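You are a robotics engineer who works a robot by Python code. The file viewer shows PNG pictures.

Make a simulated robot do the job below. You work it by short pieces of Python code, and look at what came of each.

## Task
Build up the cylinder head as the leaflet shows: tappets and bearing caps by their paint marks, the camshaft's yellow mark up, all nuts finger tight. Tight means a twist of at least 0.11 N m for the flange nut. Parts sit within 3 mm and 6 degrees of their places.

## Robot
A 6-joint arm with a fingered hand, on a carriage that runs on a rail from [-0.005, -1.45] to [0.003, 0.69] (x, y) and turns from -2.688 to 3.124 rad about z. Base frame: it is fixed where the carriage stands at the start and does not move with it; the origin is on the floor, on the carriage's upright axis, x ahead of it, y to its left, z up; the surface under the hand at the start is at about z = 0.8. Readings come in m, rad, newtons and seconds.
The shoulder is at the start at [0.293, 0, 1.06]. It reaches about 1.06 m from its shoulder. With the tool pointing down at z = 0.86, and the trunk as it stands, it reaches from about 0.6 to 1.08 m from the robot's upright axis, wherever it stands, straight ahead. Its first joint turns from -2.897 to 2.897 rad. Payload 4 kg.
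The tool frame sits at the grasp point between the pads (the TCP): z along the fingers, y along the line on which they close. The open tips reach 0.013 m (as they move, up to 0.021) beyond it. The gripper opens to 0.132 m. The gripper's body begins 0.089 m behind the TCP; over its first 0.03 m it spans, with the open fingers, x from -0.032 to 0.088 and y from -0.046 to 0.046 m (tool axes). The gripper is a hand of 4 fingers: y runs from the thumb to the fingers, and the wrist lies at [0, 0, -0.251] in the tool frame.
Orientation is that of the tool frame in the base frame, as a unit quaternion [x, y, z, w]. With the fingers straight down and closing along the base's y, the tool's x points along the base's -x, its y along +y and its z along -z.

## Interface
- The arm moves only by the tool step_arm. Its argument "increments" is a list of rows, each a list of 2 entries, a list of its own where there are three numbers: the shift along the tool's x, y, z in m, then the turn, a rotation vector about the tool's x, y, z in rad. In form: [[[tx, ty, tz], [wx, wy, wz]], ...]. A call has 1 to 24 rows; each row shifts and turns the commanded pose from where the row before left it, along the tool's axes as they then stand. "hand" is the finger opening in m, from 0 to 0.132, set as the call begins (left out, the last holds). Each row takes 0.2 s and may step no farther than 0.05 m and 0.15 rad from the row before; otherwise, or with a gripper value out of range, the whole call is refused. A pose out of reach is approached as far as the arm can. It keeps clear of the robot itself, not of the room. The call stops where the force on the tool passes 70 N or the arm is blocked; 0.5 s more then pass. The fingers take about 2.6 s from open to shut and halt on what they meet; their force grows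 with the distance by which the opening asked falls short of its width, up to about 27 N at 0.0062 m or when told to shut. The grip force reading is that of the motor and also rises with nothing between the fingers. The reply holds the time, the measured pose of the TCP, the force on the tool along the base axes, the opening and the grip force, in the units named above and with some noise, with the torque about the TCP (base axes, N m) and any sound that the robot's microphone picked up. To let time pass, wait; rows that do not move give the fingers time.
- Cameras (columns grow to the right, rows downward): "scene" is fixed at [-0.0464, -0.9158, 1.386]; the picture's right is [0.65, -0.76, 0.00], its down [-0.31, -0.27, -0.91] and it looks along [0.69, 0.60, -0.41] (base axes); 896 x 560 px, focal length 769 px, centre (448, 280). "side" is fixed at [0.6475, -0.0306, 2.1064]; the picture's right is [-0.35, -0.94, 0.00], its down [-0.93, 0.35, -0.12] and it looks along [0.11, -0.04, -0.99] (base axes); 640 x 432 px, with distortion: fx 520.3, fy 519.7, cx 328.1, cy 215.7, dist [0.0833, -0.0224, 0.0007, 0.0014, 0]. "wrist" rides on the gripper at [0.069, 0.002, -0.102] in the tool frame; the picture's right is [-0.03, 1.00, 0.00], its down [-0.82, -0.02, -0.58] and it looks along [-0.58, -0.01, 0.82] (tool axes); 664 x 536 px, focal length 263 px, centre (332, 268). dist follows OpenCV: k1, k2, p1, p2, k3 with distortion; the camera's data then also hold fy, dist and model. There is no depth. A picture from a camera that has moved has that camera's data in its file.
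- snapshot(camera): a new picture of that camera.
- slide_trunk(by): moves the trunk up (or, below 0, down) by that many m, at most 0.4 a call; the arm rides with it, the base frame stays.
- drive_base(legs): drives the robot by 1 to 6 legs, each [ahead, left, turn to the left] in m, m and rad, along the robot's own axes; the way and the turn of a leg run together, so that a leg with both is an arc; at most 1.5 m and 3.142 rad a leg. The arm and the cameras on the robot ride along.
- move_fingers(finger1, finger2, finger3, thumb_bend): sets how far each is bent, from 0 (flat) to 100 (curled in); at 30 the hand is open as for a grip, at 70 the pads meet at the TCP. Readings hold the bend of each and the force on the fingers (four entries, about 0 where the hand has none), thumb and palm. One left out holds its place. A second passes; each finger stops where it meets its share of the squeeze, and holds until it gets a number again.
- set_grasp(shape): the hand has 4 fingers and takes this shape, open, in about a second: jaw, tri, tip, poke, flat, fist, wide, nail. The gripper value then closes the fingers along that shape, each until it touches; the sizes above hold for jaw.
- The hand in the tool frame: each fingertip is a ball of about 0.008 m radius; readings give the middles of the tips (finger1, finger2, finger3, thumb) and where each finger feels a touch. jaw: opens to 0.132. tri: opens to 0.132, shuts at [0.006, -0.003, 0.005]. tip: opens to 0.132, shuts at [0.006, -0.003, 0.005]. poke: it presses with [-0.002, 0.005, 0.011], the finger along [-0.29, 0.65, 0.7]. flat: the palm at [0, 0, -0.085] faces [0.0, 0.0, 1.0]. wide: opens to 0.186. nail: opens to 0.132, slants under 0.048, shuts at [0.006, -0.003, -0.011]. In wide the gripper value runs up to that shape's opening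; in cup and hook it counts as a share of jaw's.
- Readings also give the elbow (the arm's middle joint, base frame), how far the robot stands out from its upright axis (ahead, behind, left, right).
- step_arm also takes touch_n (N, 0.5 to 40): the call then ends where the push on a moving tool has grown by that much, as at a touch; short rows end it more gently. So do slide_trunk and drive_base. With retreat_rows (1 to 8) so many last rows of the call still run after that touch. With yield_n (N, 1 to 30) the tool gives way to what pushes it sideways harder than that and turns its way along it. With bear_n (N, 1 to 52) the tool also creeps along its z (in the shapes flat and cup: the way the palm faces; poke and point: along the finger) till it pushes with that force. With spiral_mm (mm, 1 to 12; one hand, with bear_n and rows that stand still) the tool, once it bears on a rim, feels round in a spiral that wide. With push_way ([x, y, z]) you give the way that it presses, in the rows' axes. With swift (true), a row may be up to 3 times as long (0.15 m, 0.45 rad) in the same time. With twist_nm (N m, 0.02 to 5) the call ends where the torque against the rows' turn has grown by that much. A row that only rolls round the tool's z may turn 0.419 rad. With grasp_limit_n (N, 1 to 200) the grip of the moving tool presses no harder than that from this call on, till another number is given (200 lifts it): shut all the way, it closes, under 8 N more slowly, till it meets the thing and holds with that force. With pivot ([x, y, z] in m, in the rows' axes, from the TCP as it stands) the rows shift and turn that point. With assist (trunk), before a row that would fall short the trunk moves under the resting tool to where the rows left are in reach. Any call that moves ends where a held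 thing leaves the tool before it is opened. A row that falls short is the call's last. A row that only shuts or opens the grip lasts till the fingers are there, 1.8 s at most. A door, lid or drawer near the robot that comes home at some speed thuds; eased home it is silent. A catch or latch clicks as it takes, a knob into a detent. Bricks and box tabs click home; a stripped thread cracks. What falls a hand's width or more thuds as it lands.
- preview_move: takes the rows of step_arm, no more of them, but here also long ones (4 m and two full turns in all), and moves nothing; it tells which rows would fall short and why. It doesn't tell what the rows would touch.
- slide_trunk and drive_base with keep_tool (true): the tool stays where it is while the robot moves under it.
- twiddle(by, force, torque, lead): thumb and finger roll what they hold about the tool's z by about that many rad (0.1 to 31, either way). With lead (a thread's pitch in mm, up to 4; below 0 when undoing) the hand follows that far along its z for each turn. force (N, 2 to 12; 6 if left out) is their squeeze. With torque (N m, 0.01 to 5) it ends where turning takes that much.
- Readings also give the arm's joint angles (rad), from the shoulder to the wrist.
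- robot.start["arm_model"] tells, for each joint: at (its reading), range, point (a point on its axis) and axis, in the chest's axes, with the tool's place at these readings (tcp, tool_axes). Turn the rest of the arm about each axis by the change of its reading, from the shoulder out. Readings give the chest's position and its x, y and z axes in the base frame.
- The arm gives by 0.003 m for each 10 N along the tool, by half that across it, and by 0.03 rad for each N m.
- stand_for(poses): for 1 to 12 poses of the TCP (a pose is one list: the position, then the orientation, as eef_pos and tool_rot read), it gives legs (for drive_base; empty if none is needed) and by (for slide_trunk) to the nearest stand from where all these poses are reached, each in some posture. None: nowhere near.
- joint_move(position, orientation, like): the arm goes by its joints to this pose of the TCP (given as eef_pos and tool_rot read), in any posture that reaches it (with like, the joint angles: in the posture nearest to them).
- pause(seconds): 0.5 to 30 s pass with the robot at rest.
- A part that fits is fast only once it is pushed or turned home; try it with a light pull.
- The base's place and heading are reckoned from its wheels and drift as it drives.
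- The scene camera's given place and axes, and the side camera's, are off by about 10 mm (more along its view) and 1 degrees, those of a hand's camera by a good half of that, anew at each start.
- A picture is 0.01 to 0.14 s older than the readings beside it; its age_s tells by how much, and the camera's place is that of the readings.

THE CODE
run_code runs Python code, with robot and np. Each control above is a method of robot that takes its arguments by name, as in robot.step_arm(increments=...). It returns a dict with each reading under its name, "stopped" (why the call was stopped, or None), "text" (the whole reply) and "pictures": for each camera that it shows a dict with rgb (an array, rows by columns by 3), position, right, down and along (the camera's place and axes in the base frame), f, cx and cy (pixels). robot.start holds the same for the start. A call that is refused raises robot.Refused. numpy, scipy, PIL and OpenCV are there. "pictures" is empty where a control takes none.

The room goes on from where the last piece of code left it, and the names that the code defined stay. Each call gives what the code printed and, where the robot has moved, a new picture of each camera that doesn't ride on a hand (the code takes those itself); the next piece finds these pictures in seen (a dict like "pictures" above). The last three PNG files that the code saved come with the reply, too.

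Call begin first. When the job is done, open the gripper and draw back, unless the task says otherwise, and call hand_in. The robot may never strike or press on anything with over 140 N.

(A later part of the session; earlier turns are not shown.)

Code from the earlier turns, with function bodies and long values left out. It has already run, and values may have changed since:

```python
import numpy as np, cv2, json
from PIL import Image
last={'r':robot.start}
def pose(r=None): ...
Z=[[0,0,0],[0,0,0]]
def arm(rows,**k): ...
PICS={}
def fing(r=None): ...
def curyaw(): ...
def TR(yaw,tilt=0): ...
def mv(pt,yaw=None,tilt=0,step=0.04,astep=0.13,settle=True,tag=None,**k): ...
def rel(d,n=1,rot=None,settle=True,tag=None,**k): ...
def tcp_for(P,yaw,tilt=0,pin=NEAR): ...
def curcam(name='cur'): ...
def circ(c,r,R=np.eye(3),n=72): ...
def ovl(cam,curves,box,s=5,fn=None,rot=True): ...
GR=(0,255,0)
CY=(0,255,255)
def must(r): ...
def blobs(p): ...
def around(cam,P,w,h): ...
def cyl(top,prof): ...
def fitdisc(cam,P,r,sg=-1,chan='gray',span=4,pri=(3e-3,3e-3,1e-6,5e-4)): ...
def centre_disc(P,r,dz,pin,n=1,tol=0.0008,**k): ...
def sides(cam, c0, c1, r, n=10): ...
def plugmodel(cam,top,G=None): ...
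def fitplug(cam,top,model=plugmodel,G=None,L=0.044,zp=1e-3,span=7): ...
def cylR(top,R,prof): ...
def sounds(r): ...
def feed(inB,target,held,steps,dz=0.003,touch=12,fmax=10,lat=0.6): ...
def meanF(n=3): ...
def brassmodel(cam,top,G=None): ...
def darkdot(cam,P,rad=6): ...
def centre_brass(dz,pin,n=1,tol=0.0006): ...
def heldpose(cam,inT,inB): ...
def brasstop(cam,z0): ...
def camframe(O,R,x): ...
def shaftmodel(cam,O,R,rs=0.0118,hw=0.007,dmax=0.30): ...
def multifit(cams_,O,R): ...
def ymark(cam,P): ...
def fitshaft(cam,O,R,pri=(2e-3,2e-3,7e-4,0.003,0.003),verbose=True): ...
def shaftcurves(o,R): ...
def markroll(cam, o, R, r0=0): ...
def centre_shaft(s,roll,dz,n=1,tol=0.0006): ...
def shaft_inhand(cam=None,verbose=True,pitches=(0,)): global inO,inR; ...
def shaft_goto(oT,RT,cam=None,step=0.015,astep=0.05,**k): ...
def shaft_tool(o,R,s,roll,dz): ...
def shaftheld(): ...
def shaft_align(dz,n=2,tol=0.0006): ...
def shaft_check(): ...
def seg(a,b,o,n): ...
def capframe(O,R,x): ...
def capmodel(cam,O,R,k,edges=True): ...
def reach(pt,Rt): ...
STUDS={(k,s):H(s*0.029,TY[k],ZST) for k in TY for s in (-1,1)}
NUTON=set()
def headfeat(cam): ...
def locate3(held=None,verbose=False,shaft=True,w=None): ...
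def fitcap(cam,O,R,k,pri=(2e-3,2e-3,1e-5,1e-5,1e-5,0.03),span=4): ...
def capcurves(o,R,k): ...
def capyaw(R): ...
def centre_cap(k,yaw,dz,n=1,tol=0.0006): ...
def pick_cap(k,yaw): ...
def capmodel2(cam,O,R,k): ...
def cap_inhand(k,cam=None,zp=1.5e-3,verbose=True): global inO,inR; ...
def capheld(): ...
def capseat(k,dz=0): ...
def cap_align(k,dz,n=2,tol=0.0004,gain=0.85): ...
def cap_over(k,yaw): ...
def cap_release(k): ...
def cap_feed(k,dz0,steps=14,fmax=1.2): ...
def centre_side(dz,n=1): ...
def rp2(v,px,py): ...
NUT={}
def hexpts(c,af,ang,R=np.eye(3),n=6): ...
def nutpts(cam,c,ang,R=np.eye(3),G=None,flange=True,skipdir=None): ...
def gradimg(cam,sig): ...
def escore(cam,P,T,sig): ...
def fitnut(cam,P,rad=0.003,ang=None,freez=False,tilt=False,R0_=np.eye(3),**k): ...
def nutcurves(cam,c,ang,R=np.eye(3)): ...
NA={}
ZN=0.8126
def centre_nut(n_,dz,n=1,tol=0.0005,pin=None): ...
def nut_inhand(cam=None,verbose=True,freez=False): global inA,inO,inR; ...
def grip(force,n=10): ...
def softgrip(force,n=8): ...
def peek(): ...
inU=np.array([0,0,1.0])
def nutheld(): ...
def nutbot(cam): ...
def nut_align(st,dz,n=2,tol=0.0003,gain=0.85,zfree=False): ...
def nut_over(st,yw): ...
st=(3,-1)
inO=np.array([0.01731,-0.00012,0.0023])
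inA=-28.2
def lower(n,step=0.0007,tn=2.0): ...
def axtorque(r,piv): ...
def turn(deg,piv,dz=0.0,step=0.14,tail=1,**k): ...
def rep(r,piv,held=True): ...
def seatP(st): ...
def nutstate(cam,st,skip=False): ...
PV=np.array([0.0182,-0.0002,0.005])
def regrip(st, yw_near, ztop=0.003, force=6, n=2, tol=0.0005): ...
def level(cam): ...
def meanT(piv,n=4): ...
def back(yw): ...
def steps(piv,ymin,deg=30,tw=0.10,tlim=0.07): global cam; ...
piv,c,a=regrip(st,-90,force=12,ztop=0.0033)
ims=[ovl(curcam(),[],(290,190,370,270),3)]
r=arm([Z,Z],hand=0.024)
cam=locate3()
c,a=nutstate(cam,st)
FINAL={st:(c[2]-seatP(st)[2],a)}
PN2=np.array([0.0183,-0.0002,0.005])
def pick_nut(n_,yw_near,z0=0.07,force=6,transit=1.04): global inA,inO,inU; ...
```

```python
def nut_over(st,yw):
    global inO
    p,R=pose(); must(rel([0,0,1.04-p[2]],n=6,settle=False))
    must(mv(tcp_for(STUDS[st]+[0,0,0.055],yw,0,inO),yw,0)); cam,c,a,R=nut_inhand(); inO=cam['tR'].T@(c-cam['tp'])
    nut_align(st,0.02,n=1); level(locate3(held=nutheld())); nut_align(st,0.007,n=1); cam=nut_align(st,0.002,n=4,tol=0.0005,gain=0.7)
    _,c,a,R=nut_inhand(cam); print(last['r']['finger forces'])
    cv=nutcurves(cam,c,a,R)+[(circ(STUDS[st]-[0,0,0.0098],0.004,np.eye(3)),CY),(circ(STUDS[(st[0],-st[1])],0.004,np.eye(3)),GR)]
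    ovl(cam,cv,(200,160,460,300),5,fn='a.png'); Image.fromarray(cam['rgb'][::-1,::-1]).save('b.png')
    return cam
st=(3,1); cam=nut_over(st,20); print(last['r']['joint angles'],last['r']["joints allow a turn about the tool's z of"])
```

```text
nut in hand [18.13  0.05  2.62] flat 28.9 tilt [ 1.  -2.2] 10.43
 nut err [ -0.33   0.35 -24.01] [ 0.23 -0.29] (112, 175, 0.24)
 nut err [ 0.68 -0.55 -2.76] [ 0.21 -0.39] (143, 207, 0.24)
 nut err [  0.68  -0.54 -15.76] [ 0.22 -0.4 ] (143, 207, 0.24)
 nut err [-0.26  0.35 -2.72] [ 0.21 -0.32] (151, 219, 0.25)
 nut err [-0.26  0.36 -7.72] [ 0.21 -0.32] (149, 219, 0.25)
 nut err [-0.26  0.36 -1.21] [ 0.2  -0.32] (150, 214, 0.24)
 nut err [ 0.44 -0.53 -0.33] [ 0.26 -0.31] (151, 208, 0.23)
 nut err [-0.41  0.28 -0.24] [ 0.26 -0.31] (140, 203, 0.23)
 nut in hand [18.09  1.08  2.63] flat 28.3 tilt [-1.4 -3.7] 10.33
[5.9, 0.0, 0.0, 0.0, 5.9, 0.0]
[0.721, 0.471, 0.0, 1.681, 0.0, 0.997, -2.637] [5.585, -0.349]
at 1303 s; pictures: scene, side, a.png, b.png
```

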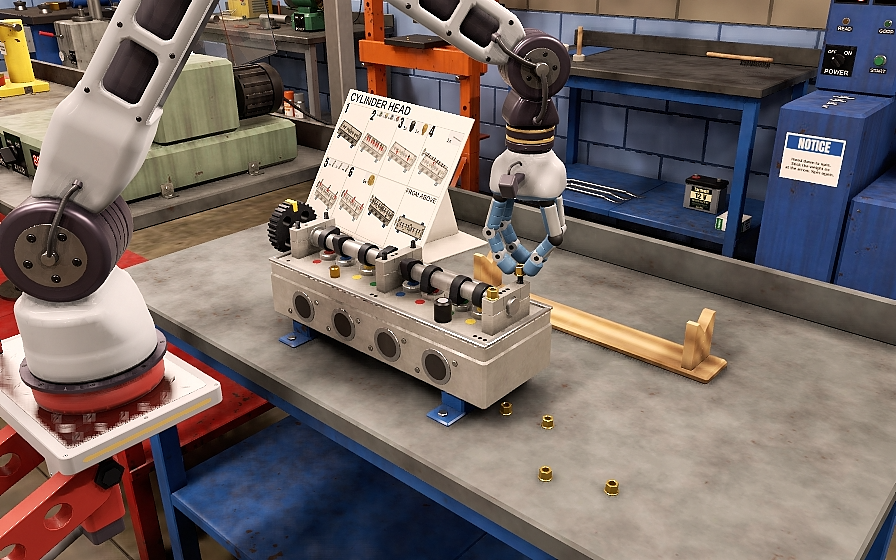

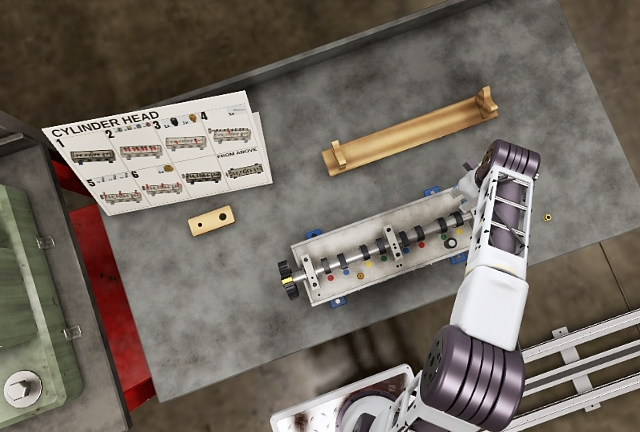

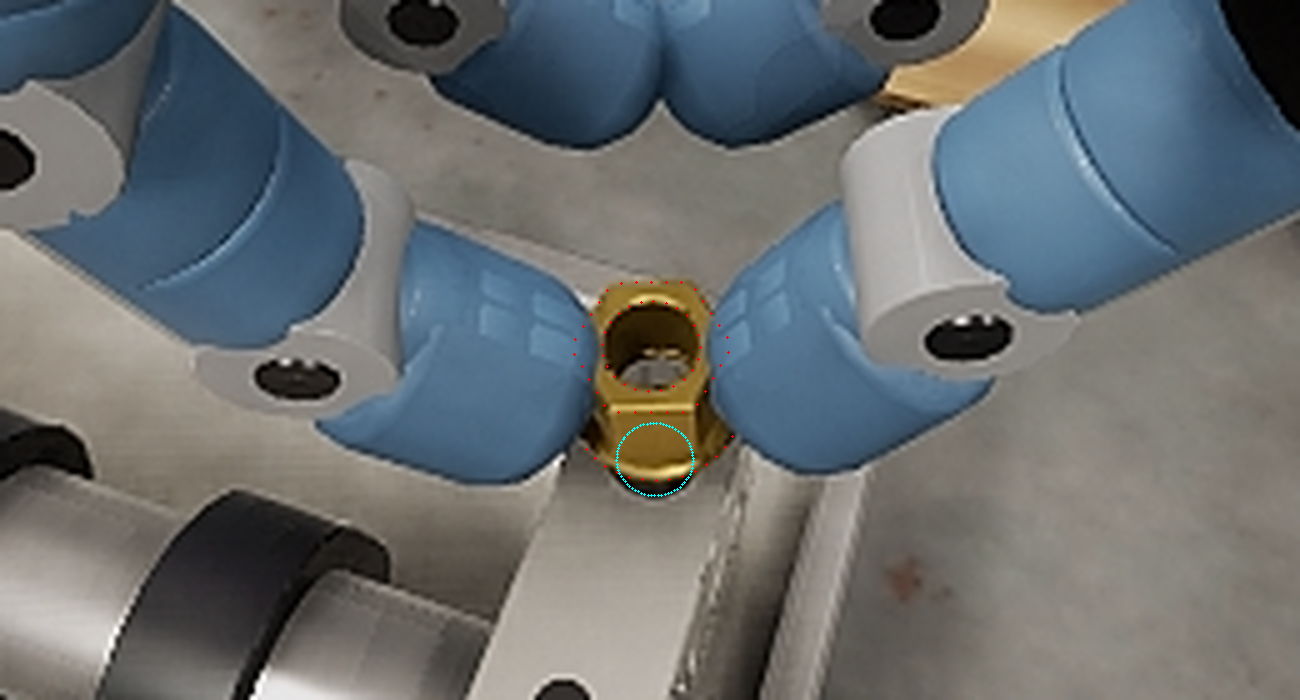

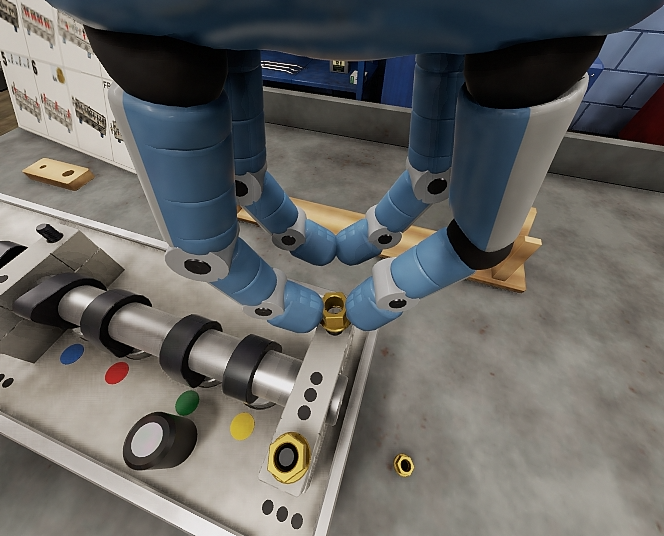

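```python
def seat_on_stud():
    for i in range(3):
        cam=lower(11 if i==0 else 5,0.0007,2.5); d=(nutbot(cam)-STUDS[st])[2]; F=meanF()
        if F[2]>1.2 or d<-0.0052: break
    _,c,a,R=nut_inhand(cam); print(last['r']['finger forces'],last['r']['touch'])
    ovl(cam,nutcurves(cam,c,a,R),(270,175,390,275),7,fn='a.png'); return cam,d
cam,d=seat_on_stud()
```

```text
stop False bot [-0.65 -0.75 -5.06] F [0.13 0.37 1.92] []
 nut in hand [17.78  0.35  2.62] flat -28.2 tilt [ 1.9 -3.1] 11.01
[5.8, 0.0, 0.0, 0.0, 5.6, 0.0] [[0.0199, 0.0071, 0.0061], None, None, [0.0194, -0.0061, 0.0052]]
at 1307 s; pictures: scene, side, a.png
```

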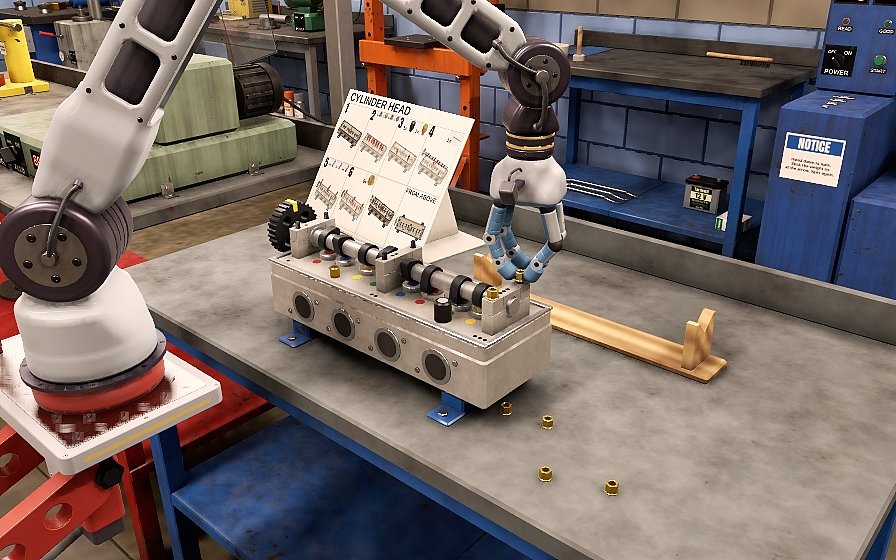

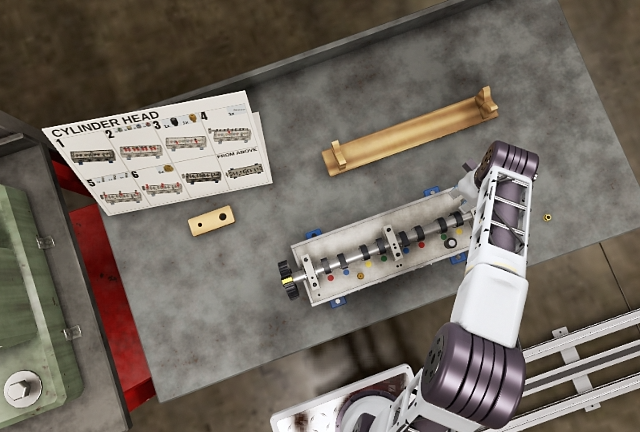

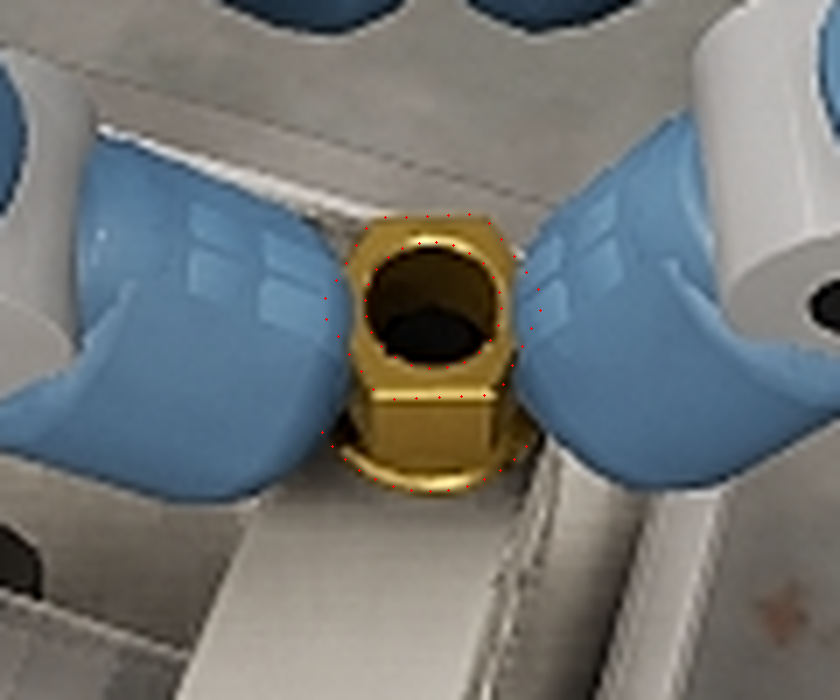

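```python
TILT=0
def level(cam,tilt=0):
    ya=np.degrees(np.arctan2(cam['tR'][1,1],cam['tR'][0,1]))-90
    w=np.cross(cam['tR'][:,2],TR(ya,tilt)[:,2])
    if np.linalg.norm(w)>np.radians(0.5):
        p,R=pose(); arm([[[0,0,0],list(map(float,R.T@w))],Z],pivot=list(map(float,PV)))
def axispiv(cam,st):
    z=(cam['tp']+cam['tR']@PV)[2]; return cam['tR'].T@(np.array([*STUDS[st][:2],z])-cam['tp'])
def recycle(st,ymax,force=6,tilt=-4,ztop=0.0033,op=0.023,verbose=False):
    y0=curyaw(); r=arm([Z,Z],hand=op)
    if max(r['finger forces'])>1: r=arm([Z,Z])
    k=np.floor((ymax-y0-3)/60); yp=y0+3+60*k
    r=must(turn(y0-yp,PV,dz=-0.0003,touch_n=None) if False else turn(y0-yp,PV,dz=-0.0003))
    cam=locate3(held=nutheld()); level(cam,tilt); cam=locate3(held=nutheld()); c,a=nutstate(cam,st)
    yw=yp+((a-yp+30)%60-30)
    if yw>ymax+8: yw-=60
    d=curyaw()-yw
    if abs(d)>2.5: must(turn(d,PV))
    for i in range(3):
        cam=locate3(held=nutheld()); P=np.array([*STUDS[st][:2],c[2]]); e=P-(cam['tp']+cam['tR']@np.array([PV[0],PV[1],ztop]))
        if (np.linalg.norm(e[:2])<0.0007 and abs(e[2])<0.0006) or i==2: break
        rel(e*0.75,touch_n=5)
    if np.linalg.norm(e)>0.002: raise RuntimeError('off centre %s'%e)
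    arm([Z,Z],hand=0.015,grasp_limit_n=force); r=softgrip(force); ff=r['finger forces']
    print('   grip at yaw %.1f (pred %.1f) err'%(curyaw(),yp),np.round(e*1000,1),ff[0],ff[4],r['wrist_force'])
    if min(ff[0],ff[4])<0.4*force: raise RuntimeError('weak grip')
    PICS['rg']=ovl(cam,nutcurves(cam,c,a),(285,185,375,275),3)
    return axispiv(cam,st),c[2]-seatP(st)[2],a
def stroke(piv,deg,tw=0.08,**k):
    r=turn(deg,piv,dz=0.00125*deg/360 if 'bear_n' not in k else 0,twist_nm=tw,**k); ff=r['finger forces']
    print('   turned to %.1f'%curyaw(),'F',r['wrist_force'],'Tax %.3f'%axtorque(r,piv),ff[0],ff[4],(r['stopped'] or '')[:70],sounds(r)); return r
def rundown(st,ymax,ymin,nmax=6,gstop=0.0):
    ims=[]
    for k in range(nmax):
        piv,gap,a=recycle(st,ymax); ims.append(PICS['rg'])
        deg=curyaw()-ymin; deg=min(deg,60*np.floor((deg+12)/60))
        if gap<gstop: break
        r=stroke(piv,deg)
        if r['stopped'] or np.hypot(*r['wrist_force'][:2])>7 or abs(r['wrist_force'][2])>6: break
    Image.fromarray(np.hstack(ims)).save('a.png'); return piv,gap
piv=axispiv(cam,st); r=stroke(piv,120,bear_n=2); NUTON.add(st)
piv,gap=rundown(st,28,-100,4)
```

```text
turned to -100.1 F [0.1, -0.2, 2.1] Tax 0.002 6.0 6.4  []
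  nut gap 3.23 mm ang 22.4 lat -0.20 score 9.8
   grip at yaw 23.0 (pred 22.9) err [-0.2 -0.5  0.4] 5.3 4.5 [0.3, 1.2, -0.5]
   turned to -96.7 F [-0.1, -0.8, -1.1] Tax 0.019 5.8 6.1  []
  nut gap 2.82 mm ang 27.7 lat -0.18 score 9.7
   grip at yaw 26.0 (pred 26.3) err [-0.1  0.4 -0.5] 5.6 4.9 [0.6, 0.6, -0.1]
   turned to -94.2 F [-0.5, 0.2, 0.2] Tax 0.011 5.4 6.0  []
  nut gap 3.09 mm ang 31.4 lat -0.11 score 11.1
   grip at yaw -31.1 (pred -31.2) err [-0.4 -0.3 -0.2] 4.4 4.5 [0.6, -0.2, -0.5]
   turned to -91.1 F [1.0, 1.4, 0.1] Tax 0.049 5.1 4.2  []
  nut gap 2.79 mm ang 33.5 lat -0.15 score 11.0
   grip at yaw -28.2 (pred -28.1) err [-0.   0.4  0.4] 4.6 4.4 [-0.1, 0.2, 0.4]
   turned to -88.2 F [-0.9, -0.7, -0.6] Tax 0.043 4.0 5.3  []
at 1352 s; pictures: scene, side, a.png
```

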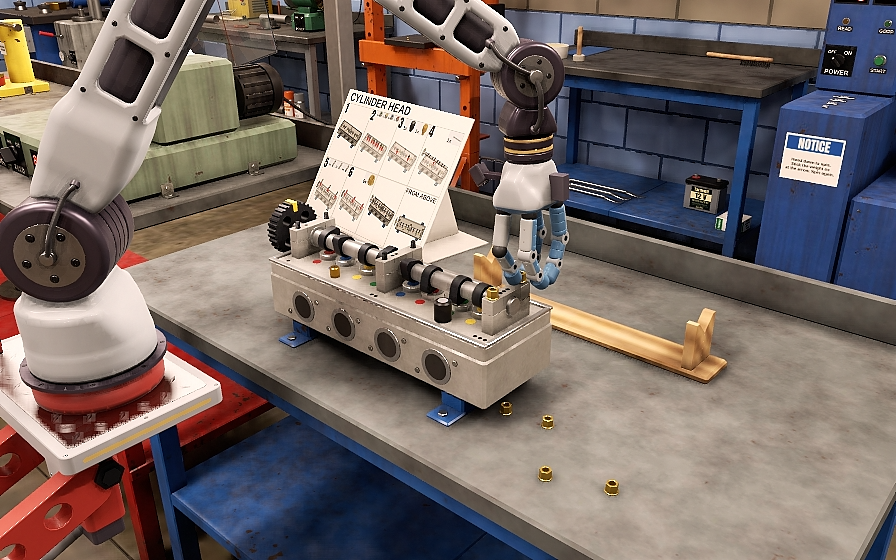

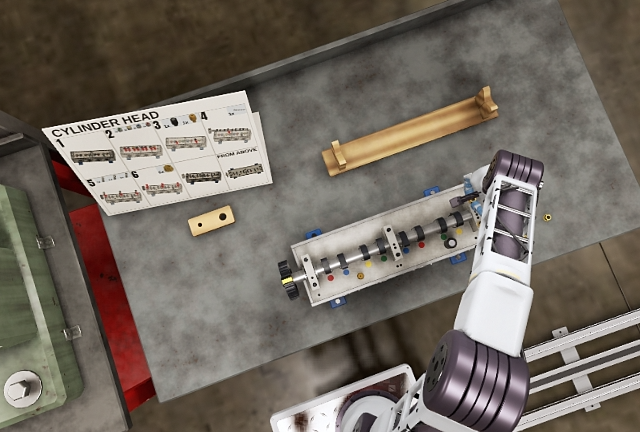

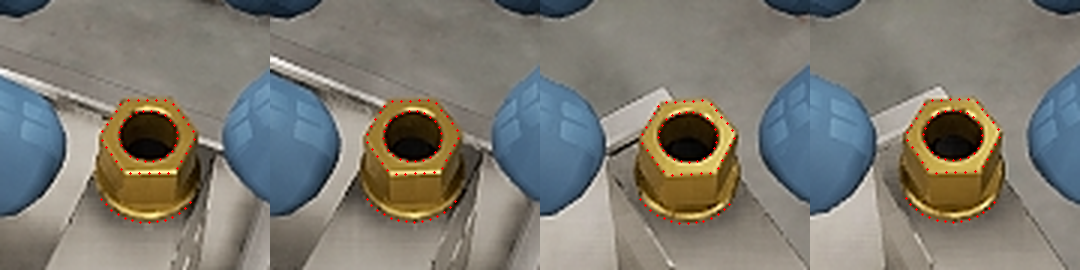

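```python
def rundown(st,ymax,ymin,nmax=6,gstop=0.0):
    ims=[]
    for k in range(nmax):
        piv,gap,a=recycle(st,ymax); ims.append(PICS['rg']); deg=curyaw()-ymin
        if gap<gstop: break
        r=stroke(piv,deg)
        if r['stopped'] or np.hypot(*r['wrist_force'][:2])>7 or abs(r['wrist_force'][2])>6: break
    Image.fromarray(np.hstack(ims[-6:])).save('a.png'); return piv,gap
piv,gap=rundown(st,28,-100,9,gstop=-0.0002)
```

```text
nut gap 2.31 mm ang 37.8 lat -0.00 score 10.8
   grip at yaw -22.2 (pred -25.2) err [-0.7 -0.4  0.2] 5.6 5.0 [-0.6, 0.6, 0.3]
   turned to -100.1 F [0.0, 1.6, -0.2] Tax 0.006 5.9 5.4  []
  nut gap 1.81 mm ang 22.3 lat -0.24 score 9.9
   grip at yaw 23.1 (pred 22.9) err [ 0.1  0.7 -0. ] 5.5 4.3 [-0.7, 1.9, -0.6]
   turned to -100.1 F [-0.1, 0.1, -0.2] Tax 0.008 5.2 5.4  []
  nut gap 1.23 mm ang 25.2 lat -0.18 score 9.5
   grip at yaw 22.8 (pred 22.9) err [-0.1 -0.3 -0.1] 5.5 5.3 [0.3, -0.1, -0.5]
   turned to -100.2 F [-1.1, -0.5, -0.5] Tax -0.038 5.1 6.2  []
  nut gap 0.77 mm ang 23.7 lat -0.27 score 10.1
   grip at yaw 23.0 (pred 22.8) err [ 0.9  0.4 -0.2] 6.5 7.8 [-0.6, -1.5, 0.7]
   turned to -99.8 F [-2.5, -2.4, 0.0] Tax 0.025 6.2 8.4  []
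  nut gap 0.31 mm ang 23.2 lat -0.27 score 9.9
   grip at yaw 23.1 (pred 23.2) err [-0.5 -0.4  0.2] 6.1 6.0 [-1.0, -0.4, 0.4]
   turned to -100.2 F [-0.3, -1.6, 1.3] Tax 0.039 6.2 6.4  []
  nut gap 0.15 mm ang 25.5 lat -0.21 score 9.7
   grip at yaw 25.5 (pred 22.8) err [-0.1 -0.5 -0.4] 4.7 4.9 [0.7, -0.5, 0.0]
   turned to -100.1 F [-0.3, -0.2, 0.1] Tax 0.005 5.1 5.3  []
  nut gap -0.32 mm ang 21.8 lat -0.22 score 10.4
   grip at yaw 22.7 (pred 22.9) err [-0.3 -0.8  0.1] 4.3 4.6 [-0.3, -0.6, 0.1]
at 1437 s; pictures: scene, side, a.png
```

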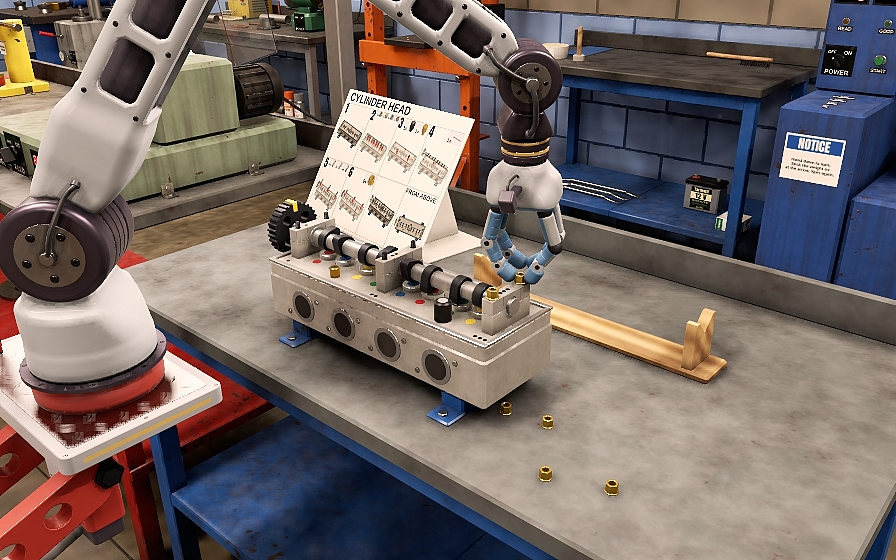

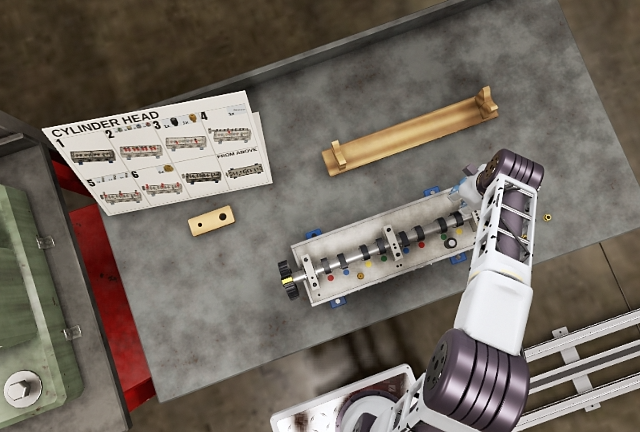

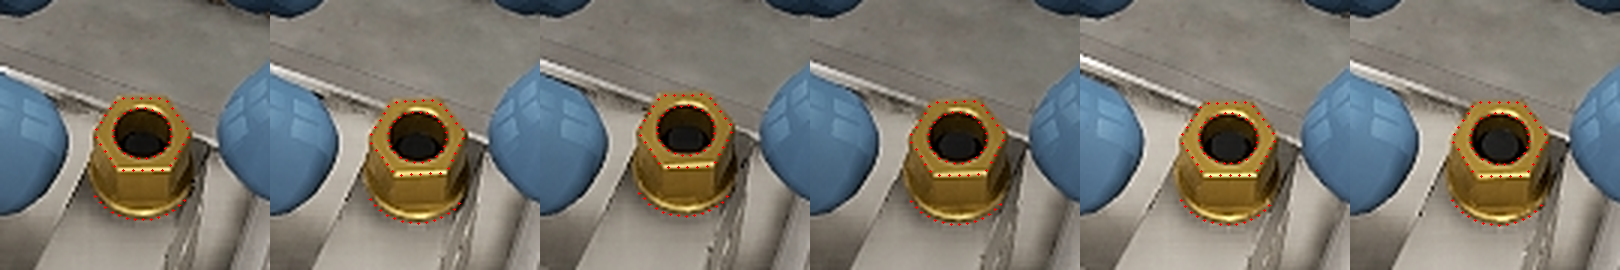

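```python
TORQ={(3,-1):0.18}
def tighten(st,piv,ymax,ymin,target=0.165,ncyc=4):
    for cyc in range(ncyc):
        if cyc: piv,gap,a=recycle(st,ymax,force=8)
        softgrip(14); t,F=meanT(piv,2); firm=False
        while curyaw()>ymin+4:
            if t>0.06 and not firm: softgrip(20); firm=True
            deg=min(curyaw()-ymin, 22 if t<0.05 else (12 if t<0.11 else 6))
            r=turn(deg,piv,dz=0.00125*deg/360,step=0.07); snd=sounds(r); t,F=meanT(piv,2 if t<0.05 else 5); ff=last['r']['finger forces']
            print('   yaw %.1f T %.3f'%(curyaw(),t),np.round(F,1),ff[0],ff[4],(r['stopped'] or '')[:60],snd)
            if r['stopped'] or snd or np.hypot(*F[:2])>9 or abs(F[2])>7: return None
            if t>target:
                t,F=meanT(piv,8); print('   confirm %.3f'%t)
                if t>target-0.005:
                    ovl(curcam(),[],(280,180,380,280),5,fn='a.png'); TORQ[st]=round(t,3); return t
    return None
def leave(st,yw=None):
    r=arm([Z,Z],hand=0.023)
    if max(r['finger forces'])>1: r=arm([Z,Z])
    cam=locate3(held=nutheld()); c,a=nutstate(cam,st); FINAL[st]=(c[2]-seatP(st)[2],a)
    must(rel([0,0,0.025],n=4,touch_n=5)); cam=locate3(); ovl(cam,[],around(cam,c,70,50),6,fn='b.png')
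t=tighten(st,piv,28,-100); print(t)
if t: leave(st)
```

```text
yaw 1.3 T 0.007 [ 1.6 -0.  -0.5] 12.4 12.5  []
   yaw -20.9 T -0.006 [ 2.2 -2.  -0.2] 12.0 13.2  []
   yaw -42.8 T 0.040 [ 1.5 -0.9  0. ] 12.6 12.4  []
   yaw -65.0 T 0.013 [ 0.4 -3.4 -1. ] 11.6 12.9  []
   yaw -87.1 T 0.027 [-0.4 -3.2 -0. ] 12.0 12.8  []
   yaw -99.9 T 0.010 [-1.6 -0.2 -0.4] 11.5 13.2  []
  nut gap -0.71 mm ang 22.0 lat -0.27 score 10.2
   grip at yaw 23.2 (pred 23.1) err [-0.1 -0.5  1.1] 5.7 5.9 [-0.4, -0.5, -0.2]
   yaw 1.2 T 0.018 [ 0.1 -2.3  0.2] 10.5 13.1  []
   yaw -21.0 T 0.008 [-0.6 -0.2 -2.4] 11.4 11.2  []
   yaw -42.8 T 0.011 [ 0.6 -0.5 -0.8] 11.4 11.7  []
   yaw -65.1 T -0.004 [-2.  -0.2 -1.8] 10.5 12.0  []
   yaw -87.2 T 0.004 [-0.3 -0.4 -1. ] 11.1 11.8  []
   yaw -99.7 T 0.041 [-1.8 -1.9 -1. ] 10.5 12.1  []
  nut gap -1.29 mm ang 19.9 lat -0.31 score 10.3
   grip at yaw 20.0 (pred 23.3) err [-0.2  0.1 -0.7] 5.0 4.7 [-0.1, -0.2, 0.9]
   yaw -2.1 T 0.026 [ 0.2 -1.4  0.5] 12.8 14.5  []
   yaw -23.9 T 0.029 [-0.2 -0.3  0.1] 14.6 13.9  []
   yaw -45.6 T 0.202 [ 0.3 -1.7  0.5] 17.1 20.0  []
   confirm 0.213
0.21261910606429177
  nut gap -0.86 mm ang 23.1 lat 0.03 score 12.2
at 1514 s; pictures: scene, side, a.png, b.png
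```

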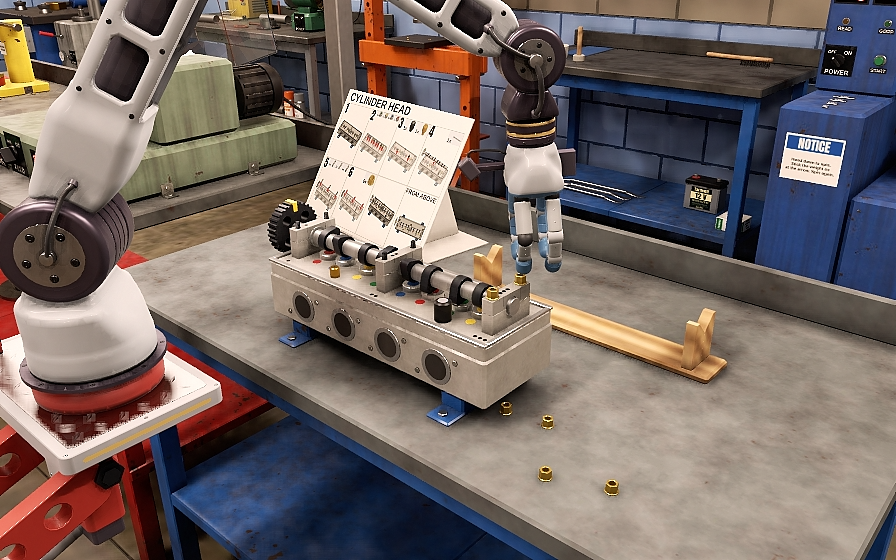

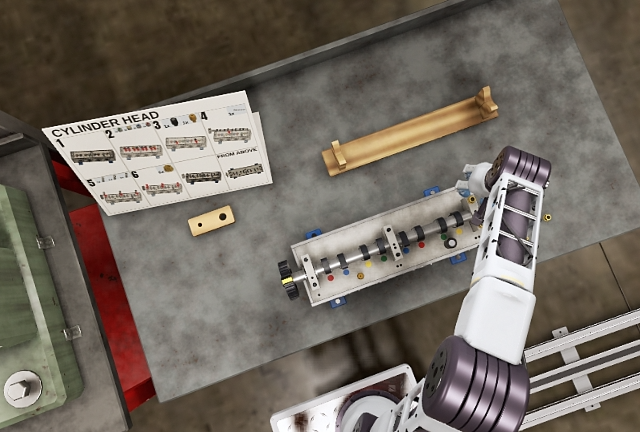

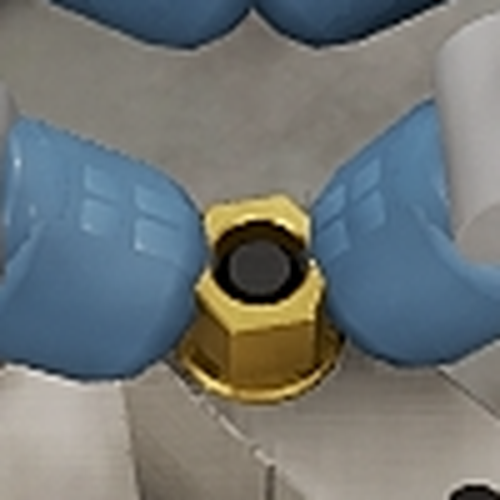

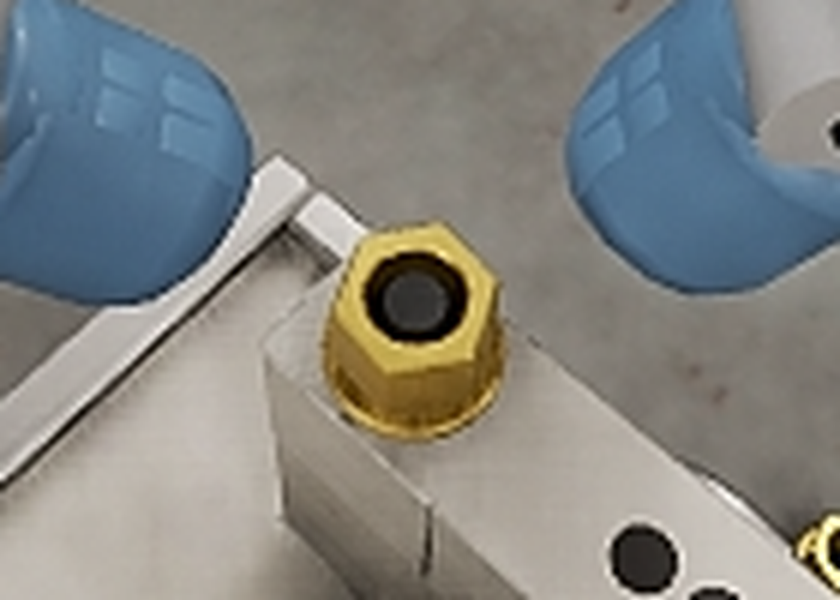

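```python
def approach(st,yw_near,tilt=-4,force=14,ztop=0.0033):
    p,R=pose()
    if p[2]<1.015: must(rel([0,0,1.02-p[2]],n=3,settle=False))
    P=seatP(st)-[0,0,0.0008]
    must(mv(tcp_for(P+[0,0,0.035],yw_near,tilt,PV),yw_near,tilt,hand=0.023)); must(mv(tcp_for(P+[0,0,0.016],yw_near,tilt,PV),yw_near,tilt,touch_n=4))
    cam=locate3(); c,a=nutstate(cam,st); yw=yw_near+((a-yw_near+30)%60-30)
    if abs(curyaw()-yw)>1.5: must(turn(curyaw()-yw,PV))
    for dz in (0.012,0.004,0,0,0):
        cam=locate3(held=nutheld() if dz<0.01 else None); e=P+[0,0,dz]-(cam['tp']+cam['tR']@np.array([PV[0],PV[1],ztop]))
        if dz==0 and np.linalg.norm(e[:2])<0.0007 and abs(e[2])<0.0006: break
        must(rel(e*0.85,n=2,touch_n=4))
    cam=locate3(held=nutheld()); c,a=nutstate(cam,st)
    arm([Z,Z],hand=0.015,grasp_limit_n=force); r=softgrip(force); print('   grip yaw %.1f'%curyaw(),r['finger forces'],r['wrist_force'])
    return axispiv(cam,st),a
def recheck(st,yw_near,target=0.15,nmax=10):
    piv,a0=approach(st,yw_near,force=18); t0,F=meanT(piv,4); print('   T0 %.3f'%t0); t=t0
    for i in range(nmax):
        r=turn(3 if t>0.05 else 4,piv,step=0.04); snd=sounds(r); t,F=meanT(piv,5); ff=last['r']['finger forces']
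        print('   yaw %.1f T %.3f'%(curyaw(),t),np.round(F,1),ff[0],ff[4],(r['stopped'] or '')[:60],snd)
        if t>target or snd or r['stopped'] or np.hypot(*F[:2])>9: break
    leave(st); print('   nut turned by %.1f deg'%(-((FINAL[st][1]-a0+30)%60-30))); return t
recheck((3,-1),-130)
```

```text
nut gap -0.54 mm ang 44.1 lat -0.15 score 9.7
  nut gap -0.56 mm ang 49.0 lat 0.00 score 10.6
   grip yaw -135.6 [19.3, 0.0, 0.0, 0.0, 17.4, 0.1] [-0.4, -0.2, 1.9]
   T0 0.034
   yaw -139.6 T 0.089 [-0.6 -1.2  0.3] 19.6 17.7  []
   yaw -142.7 T 0.125 [-0.8 -1.7  2.6] 22.3 19.1  []
   yaw -145.9 T 0.152 [ 1.  -2.3  0.1] 22.6 19.0  []
  nut gap -0.42 mm ang 48.6 lat 0.07 score 10.7
   nut turned by 0.4 deg
at 1542 s; pictures: scene, side, b.png
```

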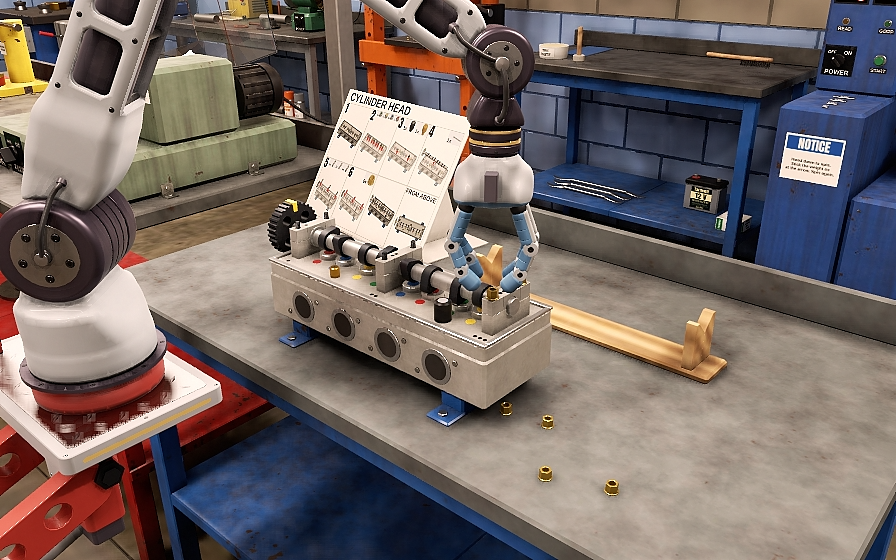

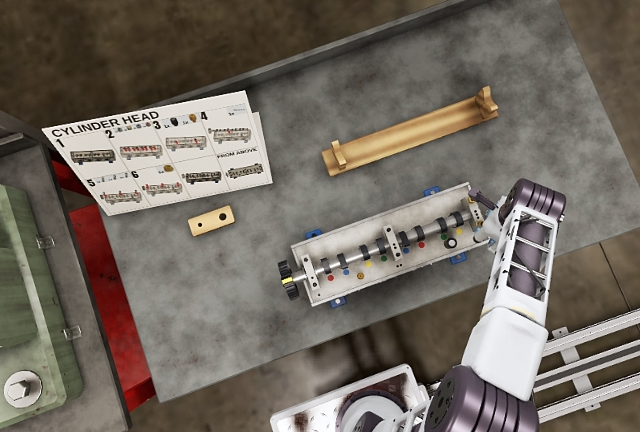

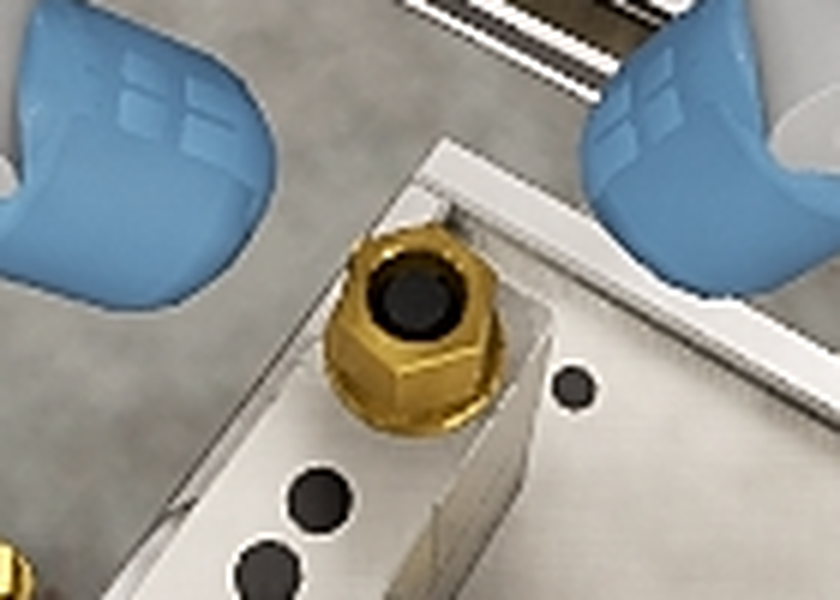

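```python
recheck((3,1),-45,target=0.19,nmax=12)
```

```text
nut gap -0.50 mm ang 23.3 lat -0.11 score 11.1
  nut gap -0.84 mm ang 24.9 lat 0.06 score 11.5
   grip yaw -37.0 [14.1, 0.0, 0.0, 0.0, 15.0, 0.0] [-1.1, -1.0, 0.3]
   T0 0.011
   yaw -41.1 T 0.026 [0.3 0.8 0.4] 15.7 15.4  []
   yaw -44.7 T 0.032 [-1.1 -0.9 -0.1] 14.9 16.2  []
   yaw -48.9 T 0.045 [0.7 0.9 0.4] 16.0 15.0  []
   yaw -53.0 T 0.037 [-0.2  0.6  0.3] 15.7 15.5  []
   yaw -56.8 T 0.056 [-1.5 -1.1  0.4] 15.0 16.9  []
   yaw -59.8 T 0.030 [-2.6 -1.4  0.1] 14.7 17.0  []
   yaw -63.7 T 0.075 [-2.3 -1.9  2.6] 15.0 18.1  []
   yaw -66.9 T 0.070 [0.1 1.1 0.7] 16.6 15.8  []
   yaw -69.7 T 0.084 [-0.4  0.   0.1] 16.2 16.4  []
   yaw -72.8 T 0.075 [ 1.1  1.7 -0.1] 16.7 15.3  []
   yaw -75.9 T 0.070 [-0.   0.6 -0.4] 16.3 16.1  []
   yaw -78.7 T 0.078 [-1.6  0.5 -0.3] 15.8 17.1  []
  nut gap -0.44 mm ang 50.8 lat -0.10 score 13.4
   nut turned by -25.9 deg
at 1604 s; pictures: scene, side, b.png
```

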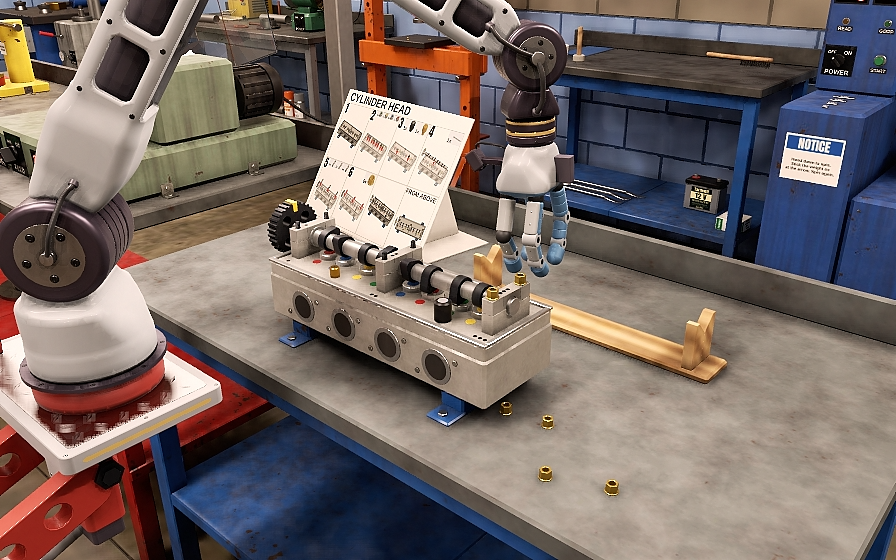

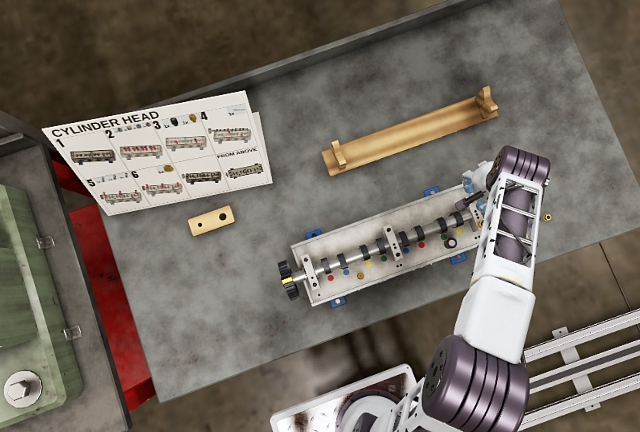

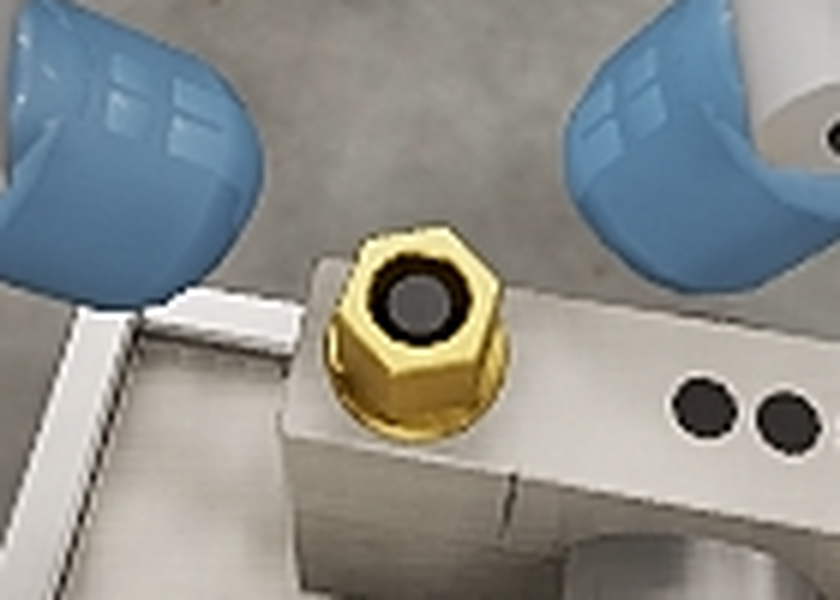

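```python
def ramp(st,piv,ymin,target=0.17,deg=5):
    t,F=meanT(piv,4); print('   T0 %.3f'%t,np.round(F,1))
    while curyaw()-deg>ymin:
        r=turn(deg,piv,step=0.045); snd=sounds(r); t,F=meanT(piv,5); ff=last['r']['finger forces']; tc=last['r']['touch']
        print('   yaw %.1f T %.3f'%(curyaw(),t),np.round(F,1),ff[0],ff[4],[np.round(np.array(q)*1000,1).tolist() for q in tc if q],(r['stopped'] or '')[:60],snd)
        if snd or r['stopped'] or np.hypot(*F[:2])>9: return None
        if t>target:
            t,F=meanT(piv,6); print('   confirm %.3f'%t)
            if t>target-0.005: return t
    return None
st=(3,1); piv,a0=approach(st,0,force=20,ztop=0.004)
t=ramp(st,piv,-60); ovl(curcam(),[],(280,180,380,280),5,fn='a.png'); leave(st); print(t,a0,FINAL[st])
```

```text
nut gap -1.23 mm ang 48.7 lat -0.31 score 9.7
  nut gap -1.15 mm ang 49.5 lat -0.29 score 10.5
   grip yaw -10.7 [18.2, 0.0, 0.1, 0.0, 19.5, 0.1] [-0.1, -1.6, -0.4]
   T0 0.000 [-0.4 -1.5  0. ]
   yaw -15.6 T 0.037 [-0.2 -0.4  0.2] 19.2 19.7 [[18.2, 6.2, 4.5], [17.5, -7.6, 4.9]]  []
   yaw -20.9 T 0.091 [-1.1 -1.4  0.1] 18.5 20.1 [[17.7, 5.9, 5.3], [19.1, -6.7, 4.7]]  []
   yaw -25.8 T 0.102 [-0.9 -0.7 -0.2] 19.1 20.0 [[17.6, 5.7, 4.9], [19.2, -6.9, 4.7]]  []
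   yaw -30.5 T 0.152 [-0.7 -0.9  0.5] 19.6 20.6 [[17.6, 6.3, 5.3], [20.3, -7.1, 5.0]]  []
   yaw -35.6 T 0.165 [-1.5 -0.8 -0.1] 19.8 21.4 [[17.2, 6.9, 4.3], [18.2, -7.2, 5.6]]  []
   yaw -40.6 T 0.144 [-0.2 -1.6 -0.1] 19.8 21.3 [[17.4, 6.3, 4.8], [19.3, -6.9, 4.8]]  []
   yaw -45.5 T 0.168 [-0.6 -0.9 -0.1] 20.8 21.7 [[17.0, 7.2, 5.3], [18.9, -7.0, 5.0]]  []
   yaw -50.3 T 0.201 [-1.  -1.2  0. ] 20.7 22.7 [[17.5, 6.2, 4.7], [19.4, -7.0, 4.5]]  []
   confirm 0.202
  nut gap -0.56 mm ang 22.3 lat 0.07 score 12.5
0.20211336499853533 49.504478513452426 (np.float64(-0.0005615024264715718), np.float64(22.256907835617554))
at 1658 s; pictures: scene, side, a.png, b.png
```

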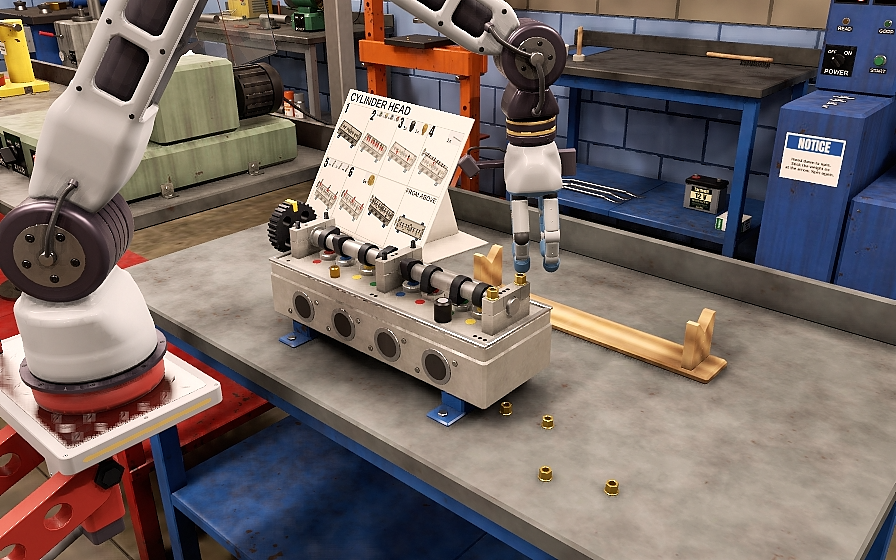

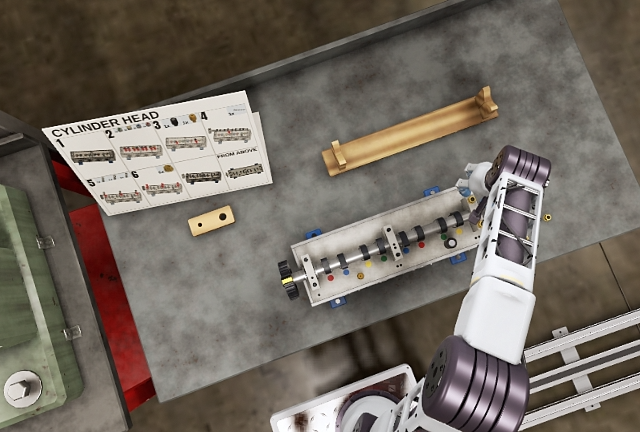

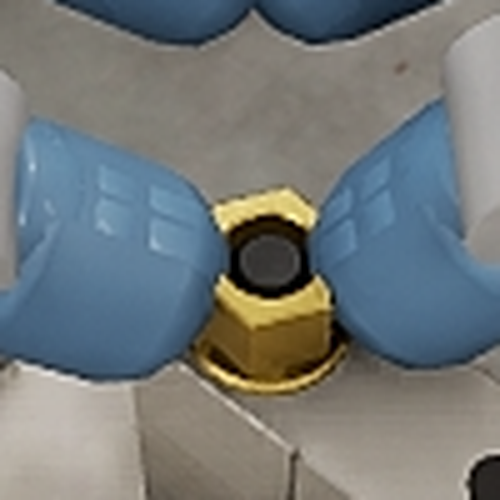

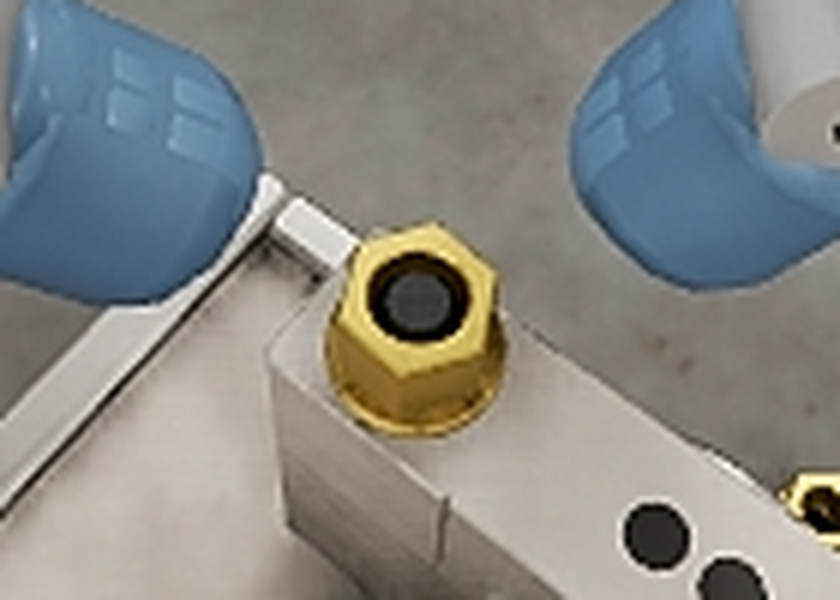

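```python
TORQ[(3,1)]=0.20
pick_nut('D',-70)
```

```text
[ 0.5988 -0.5859  0.8126] 44.631237906633054 14.83
 err [0.07 0.84 0.38] -29.4 14.93
 err [ 0.12 -0.61  0.03] -29.7 14.9
 err [-0.41 -0.16 -0.93] 29.7 15.02
 err [-0.36 -0.13 -1.14] -28.6 14.78
 err [ 0.54  0.36 -0.22] -29.7 14.88
 err [0.7  0.09 0.09] 29.5 14.52
[4.7, 0.1, 0.0, 0.0, 4.8, 0.1] [[0.0183, 0.0076, 0.0048], None, None, [0.0177, -0.0049, 0.0053]]
 before [18.21  0.5   2.41] 29.466231639736858
 nut in hand [17.82  1.21  2.41] flat -28.5 tilt [-2.7  0.5] 13.8
[4.7, 0.1, 0.0, 0.1, 4.7, 0.1] [[0.0183, 0.0088, 0.0055], None, None, [0.0182, -0.0052, 0.0053]]
at 1673 s; pictures: scene, side, a.png
```

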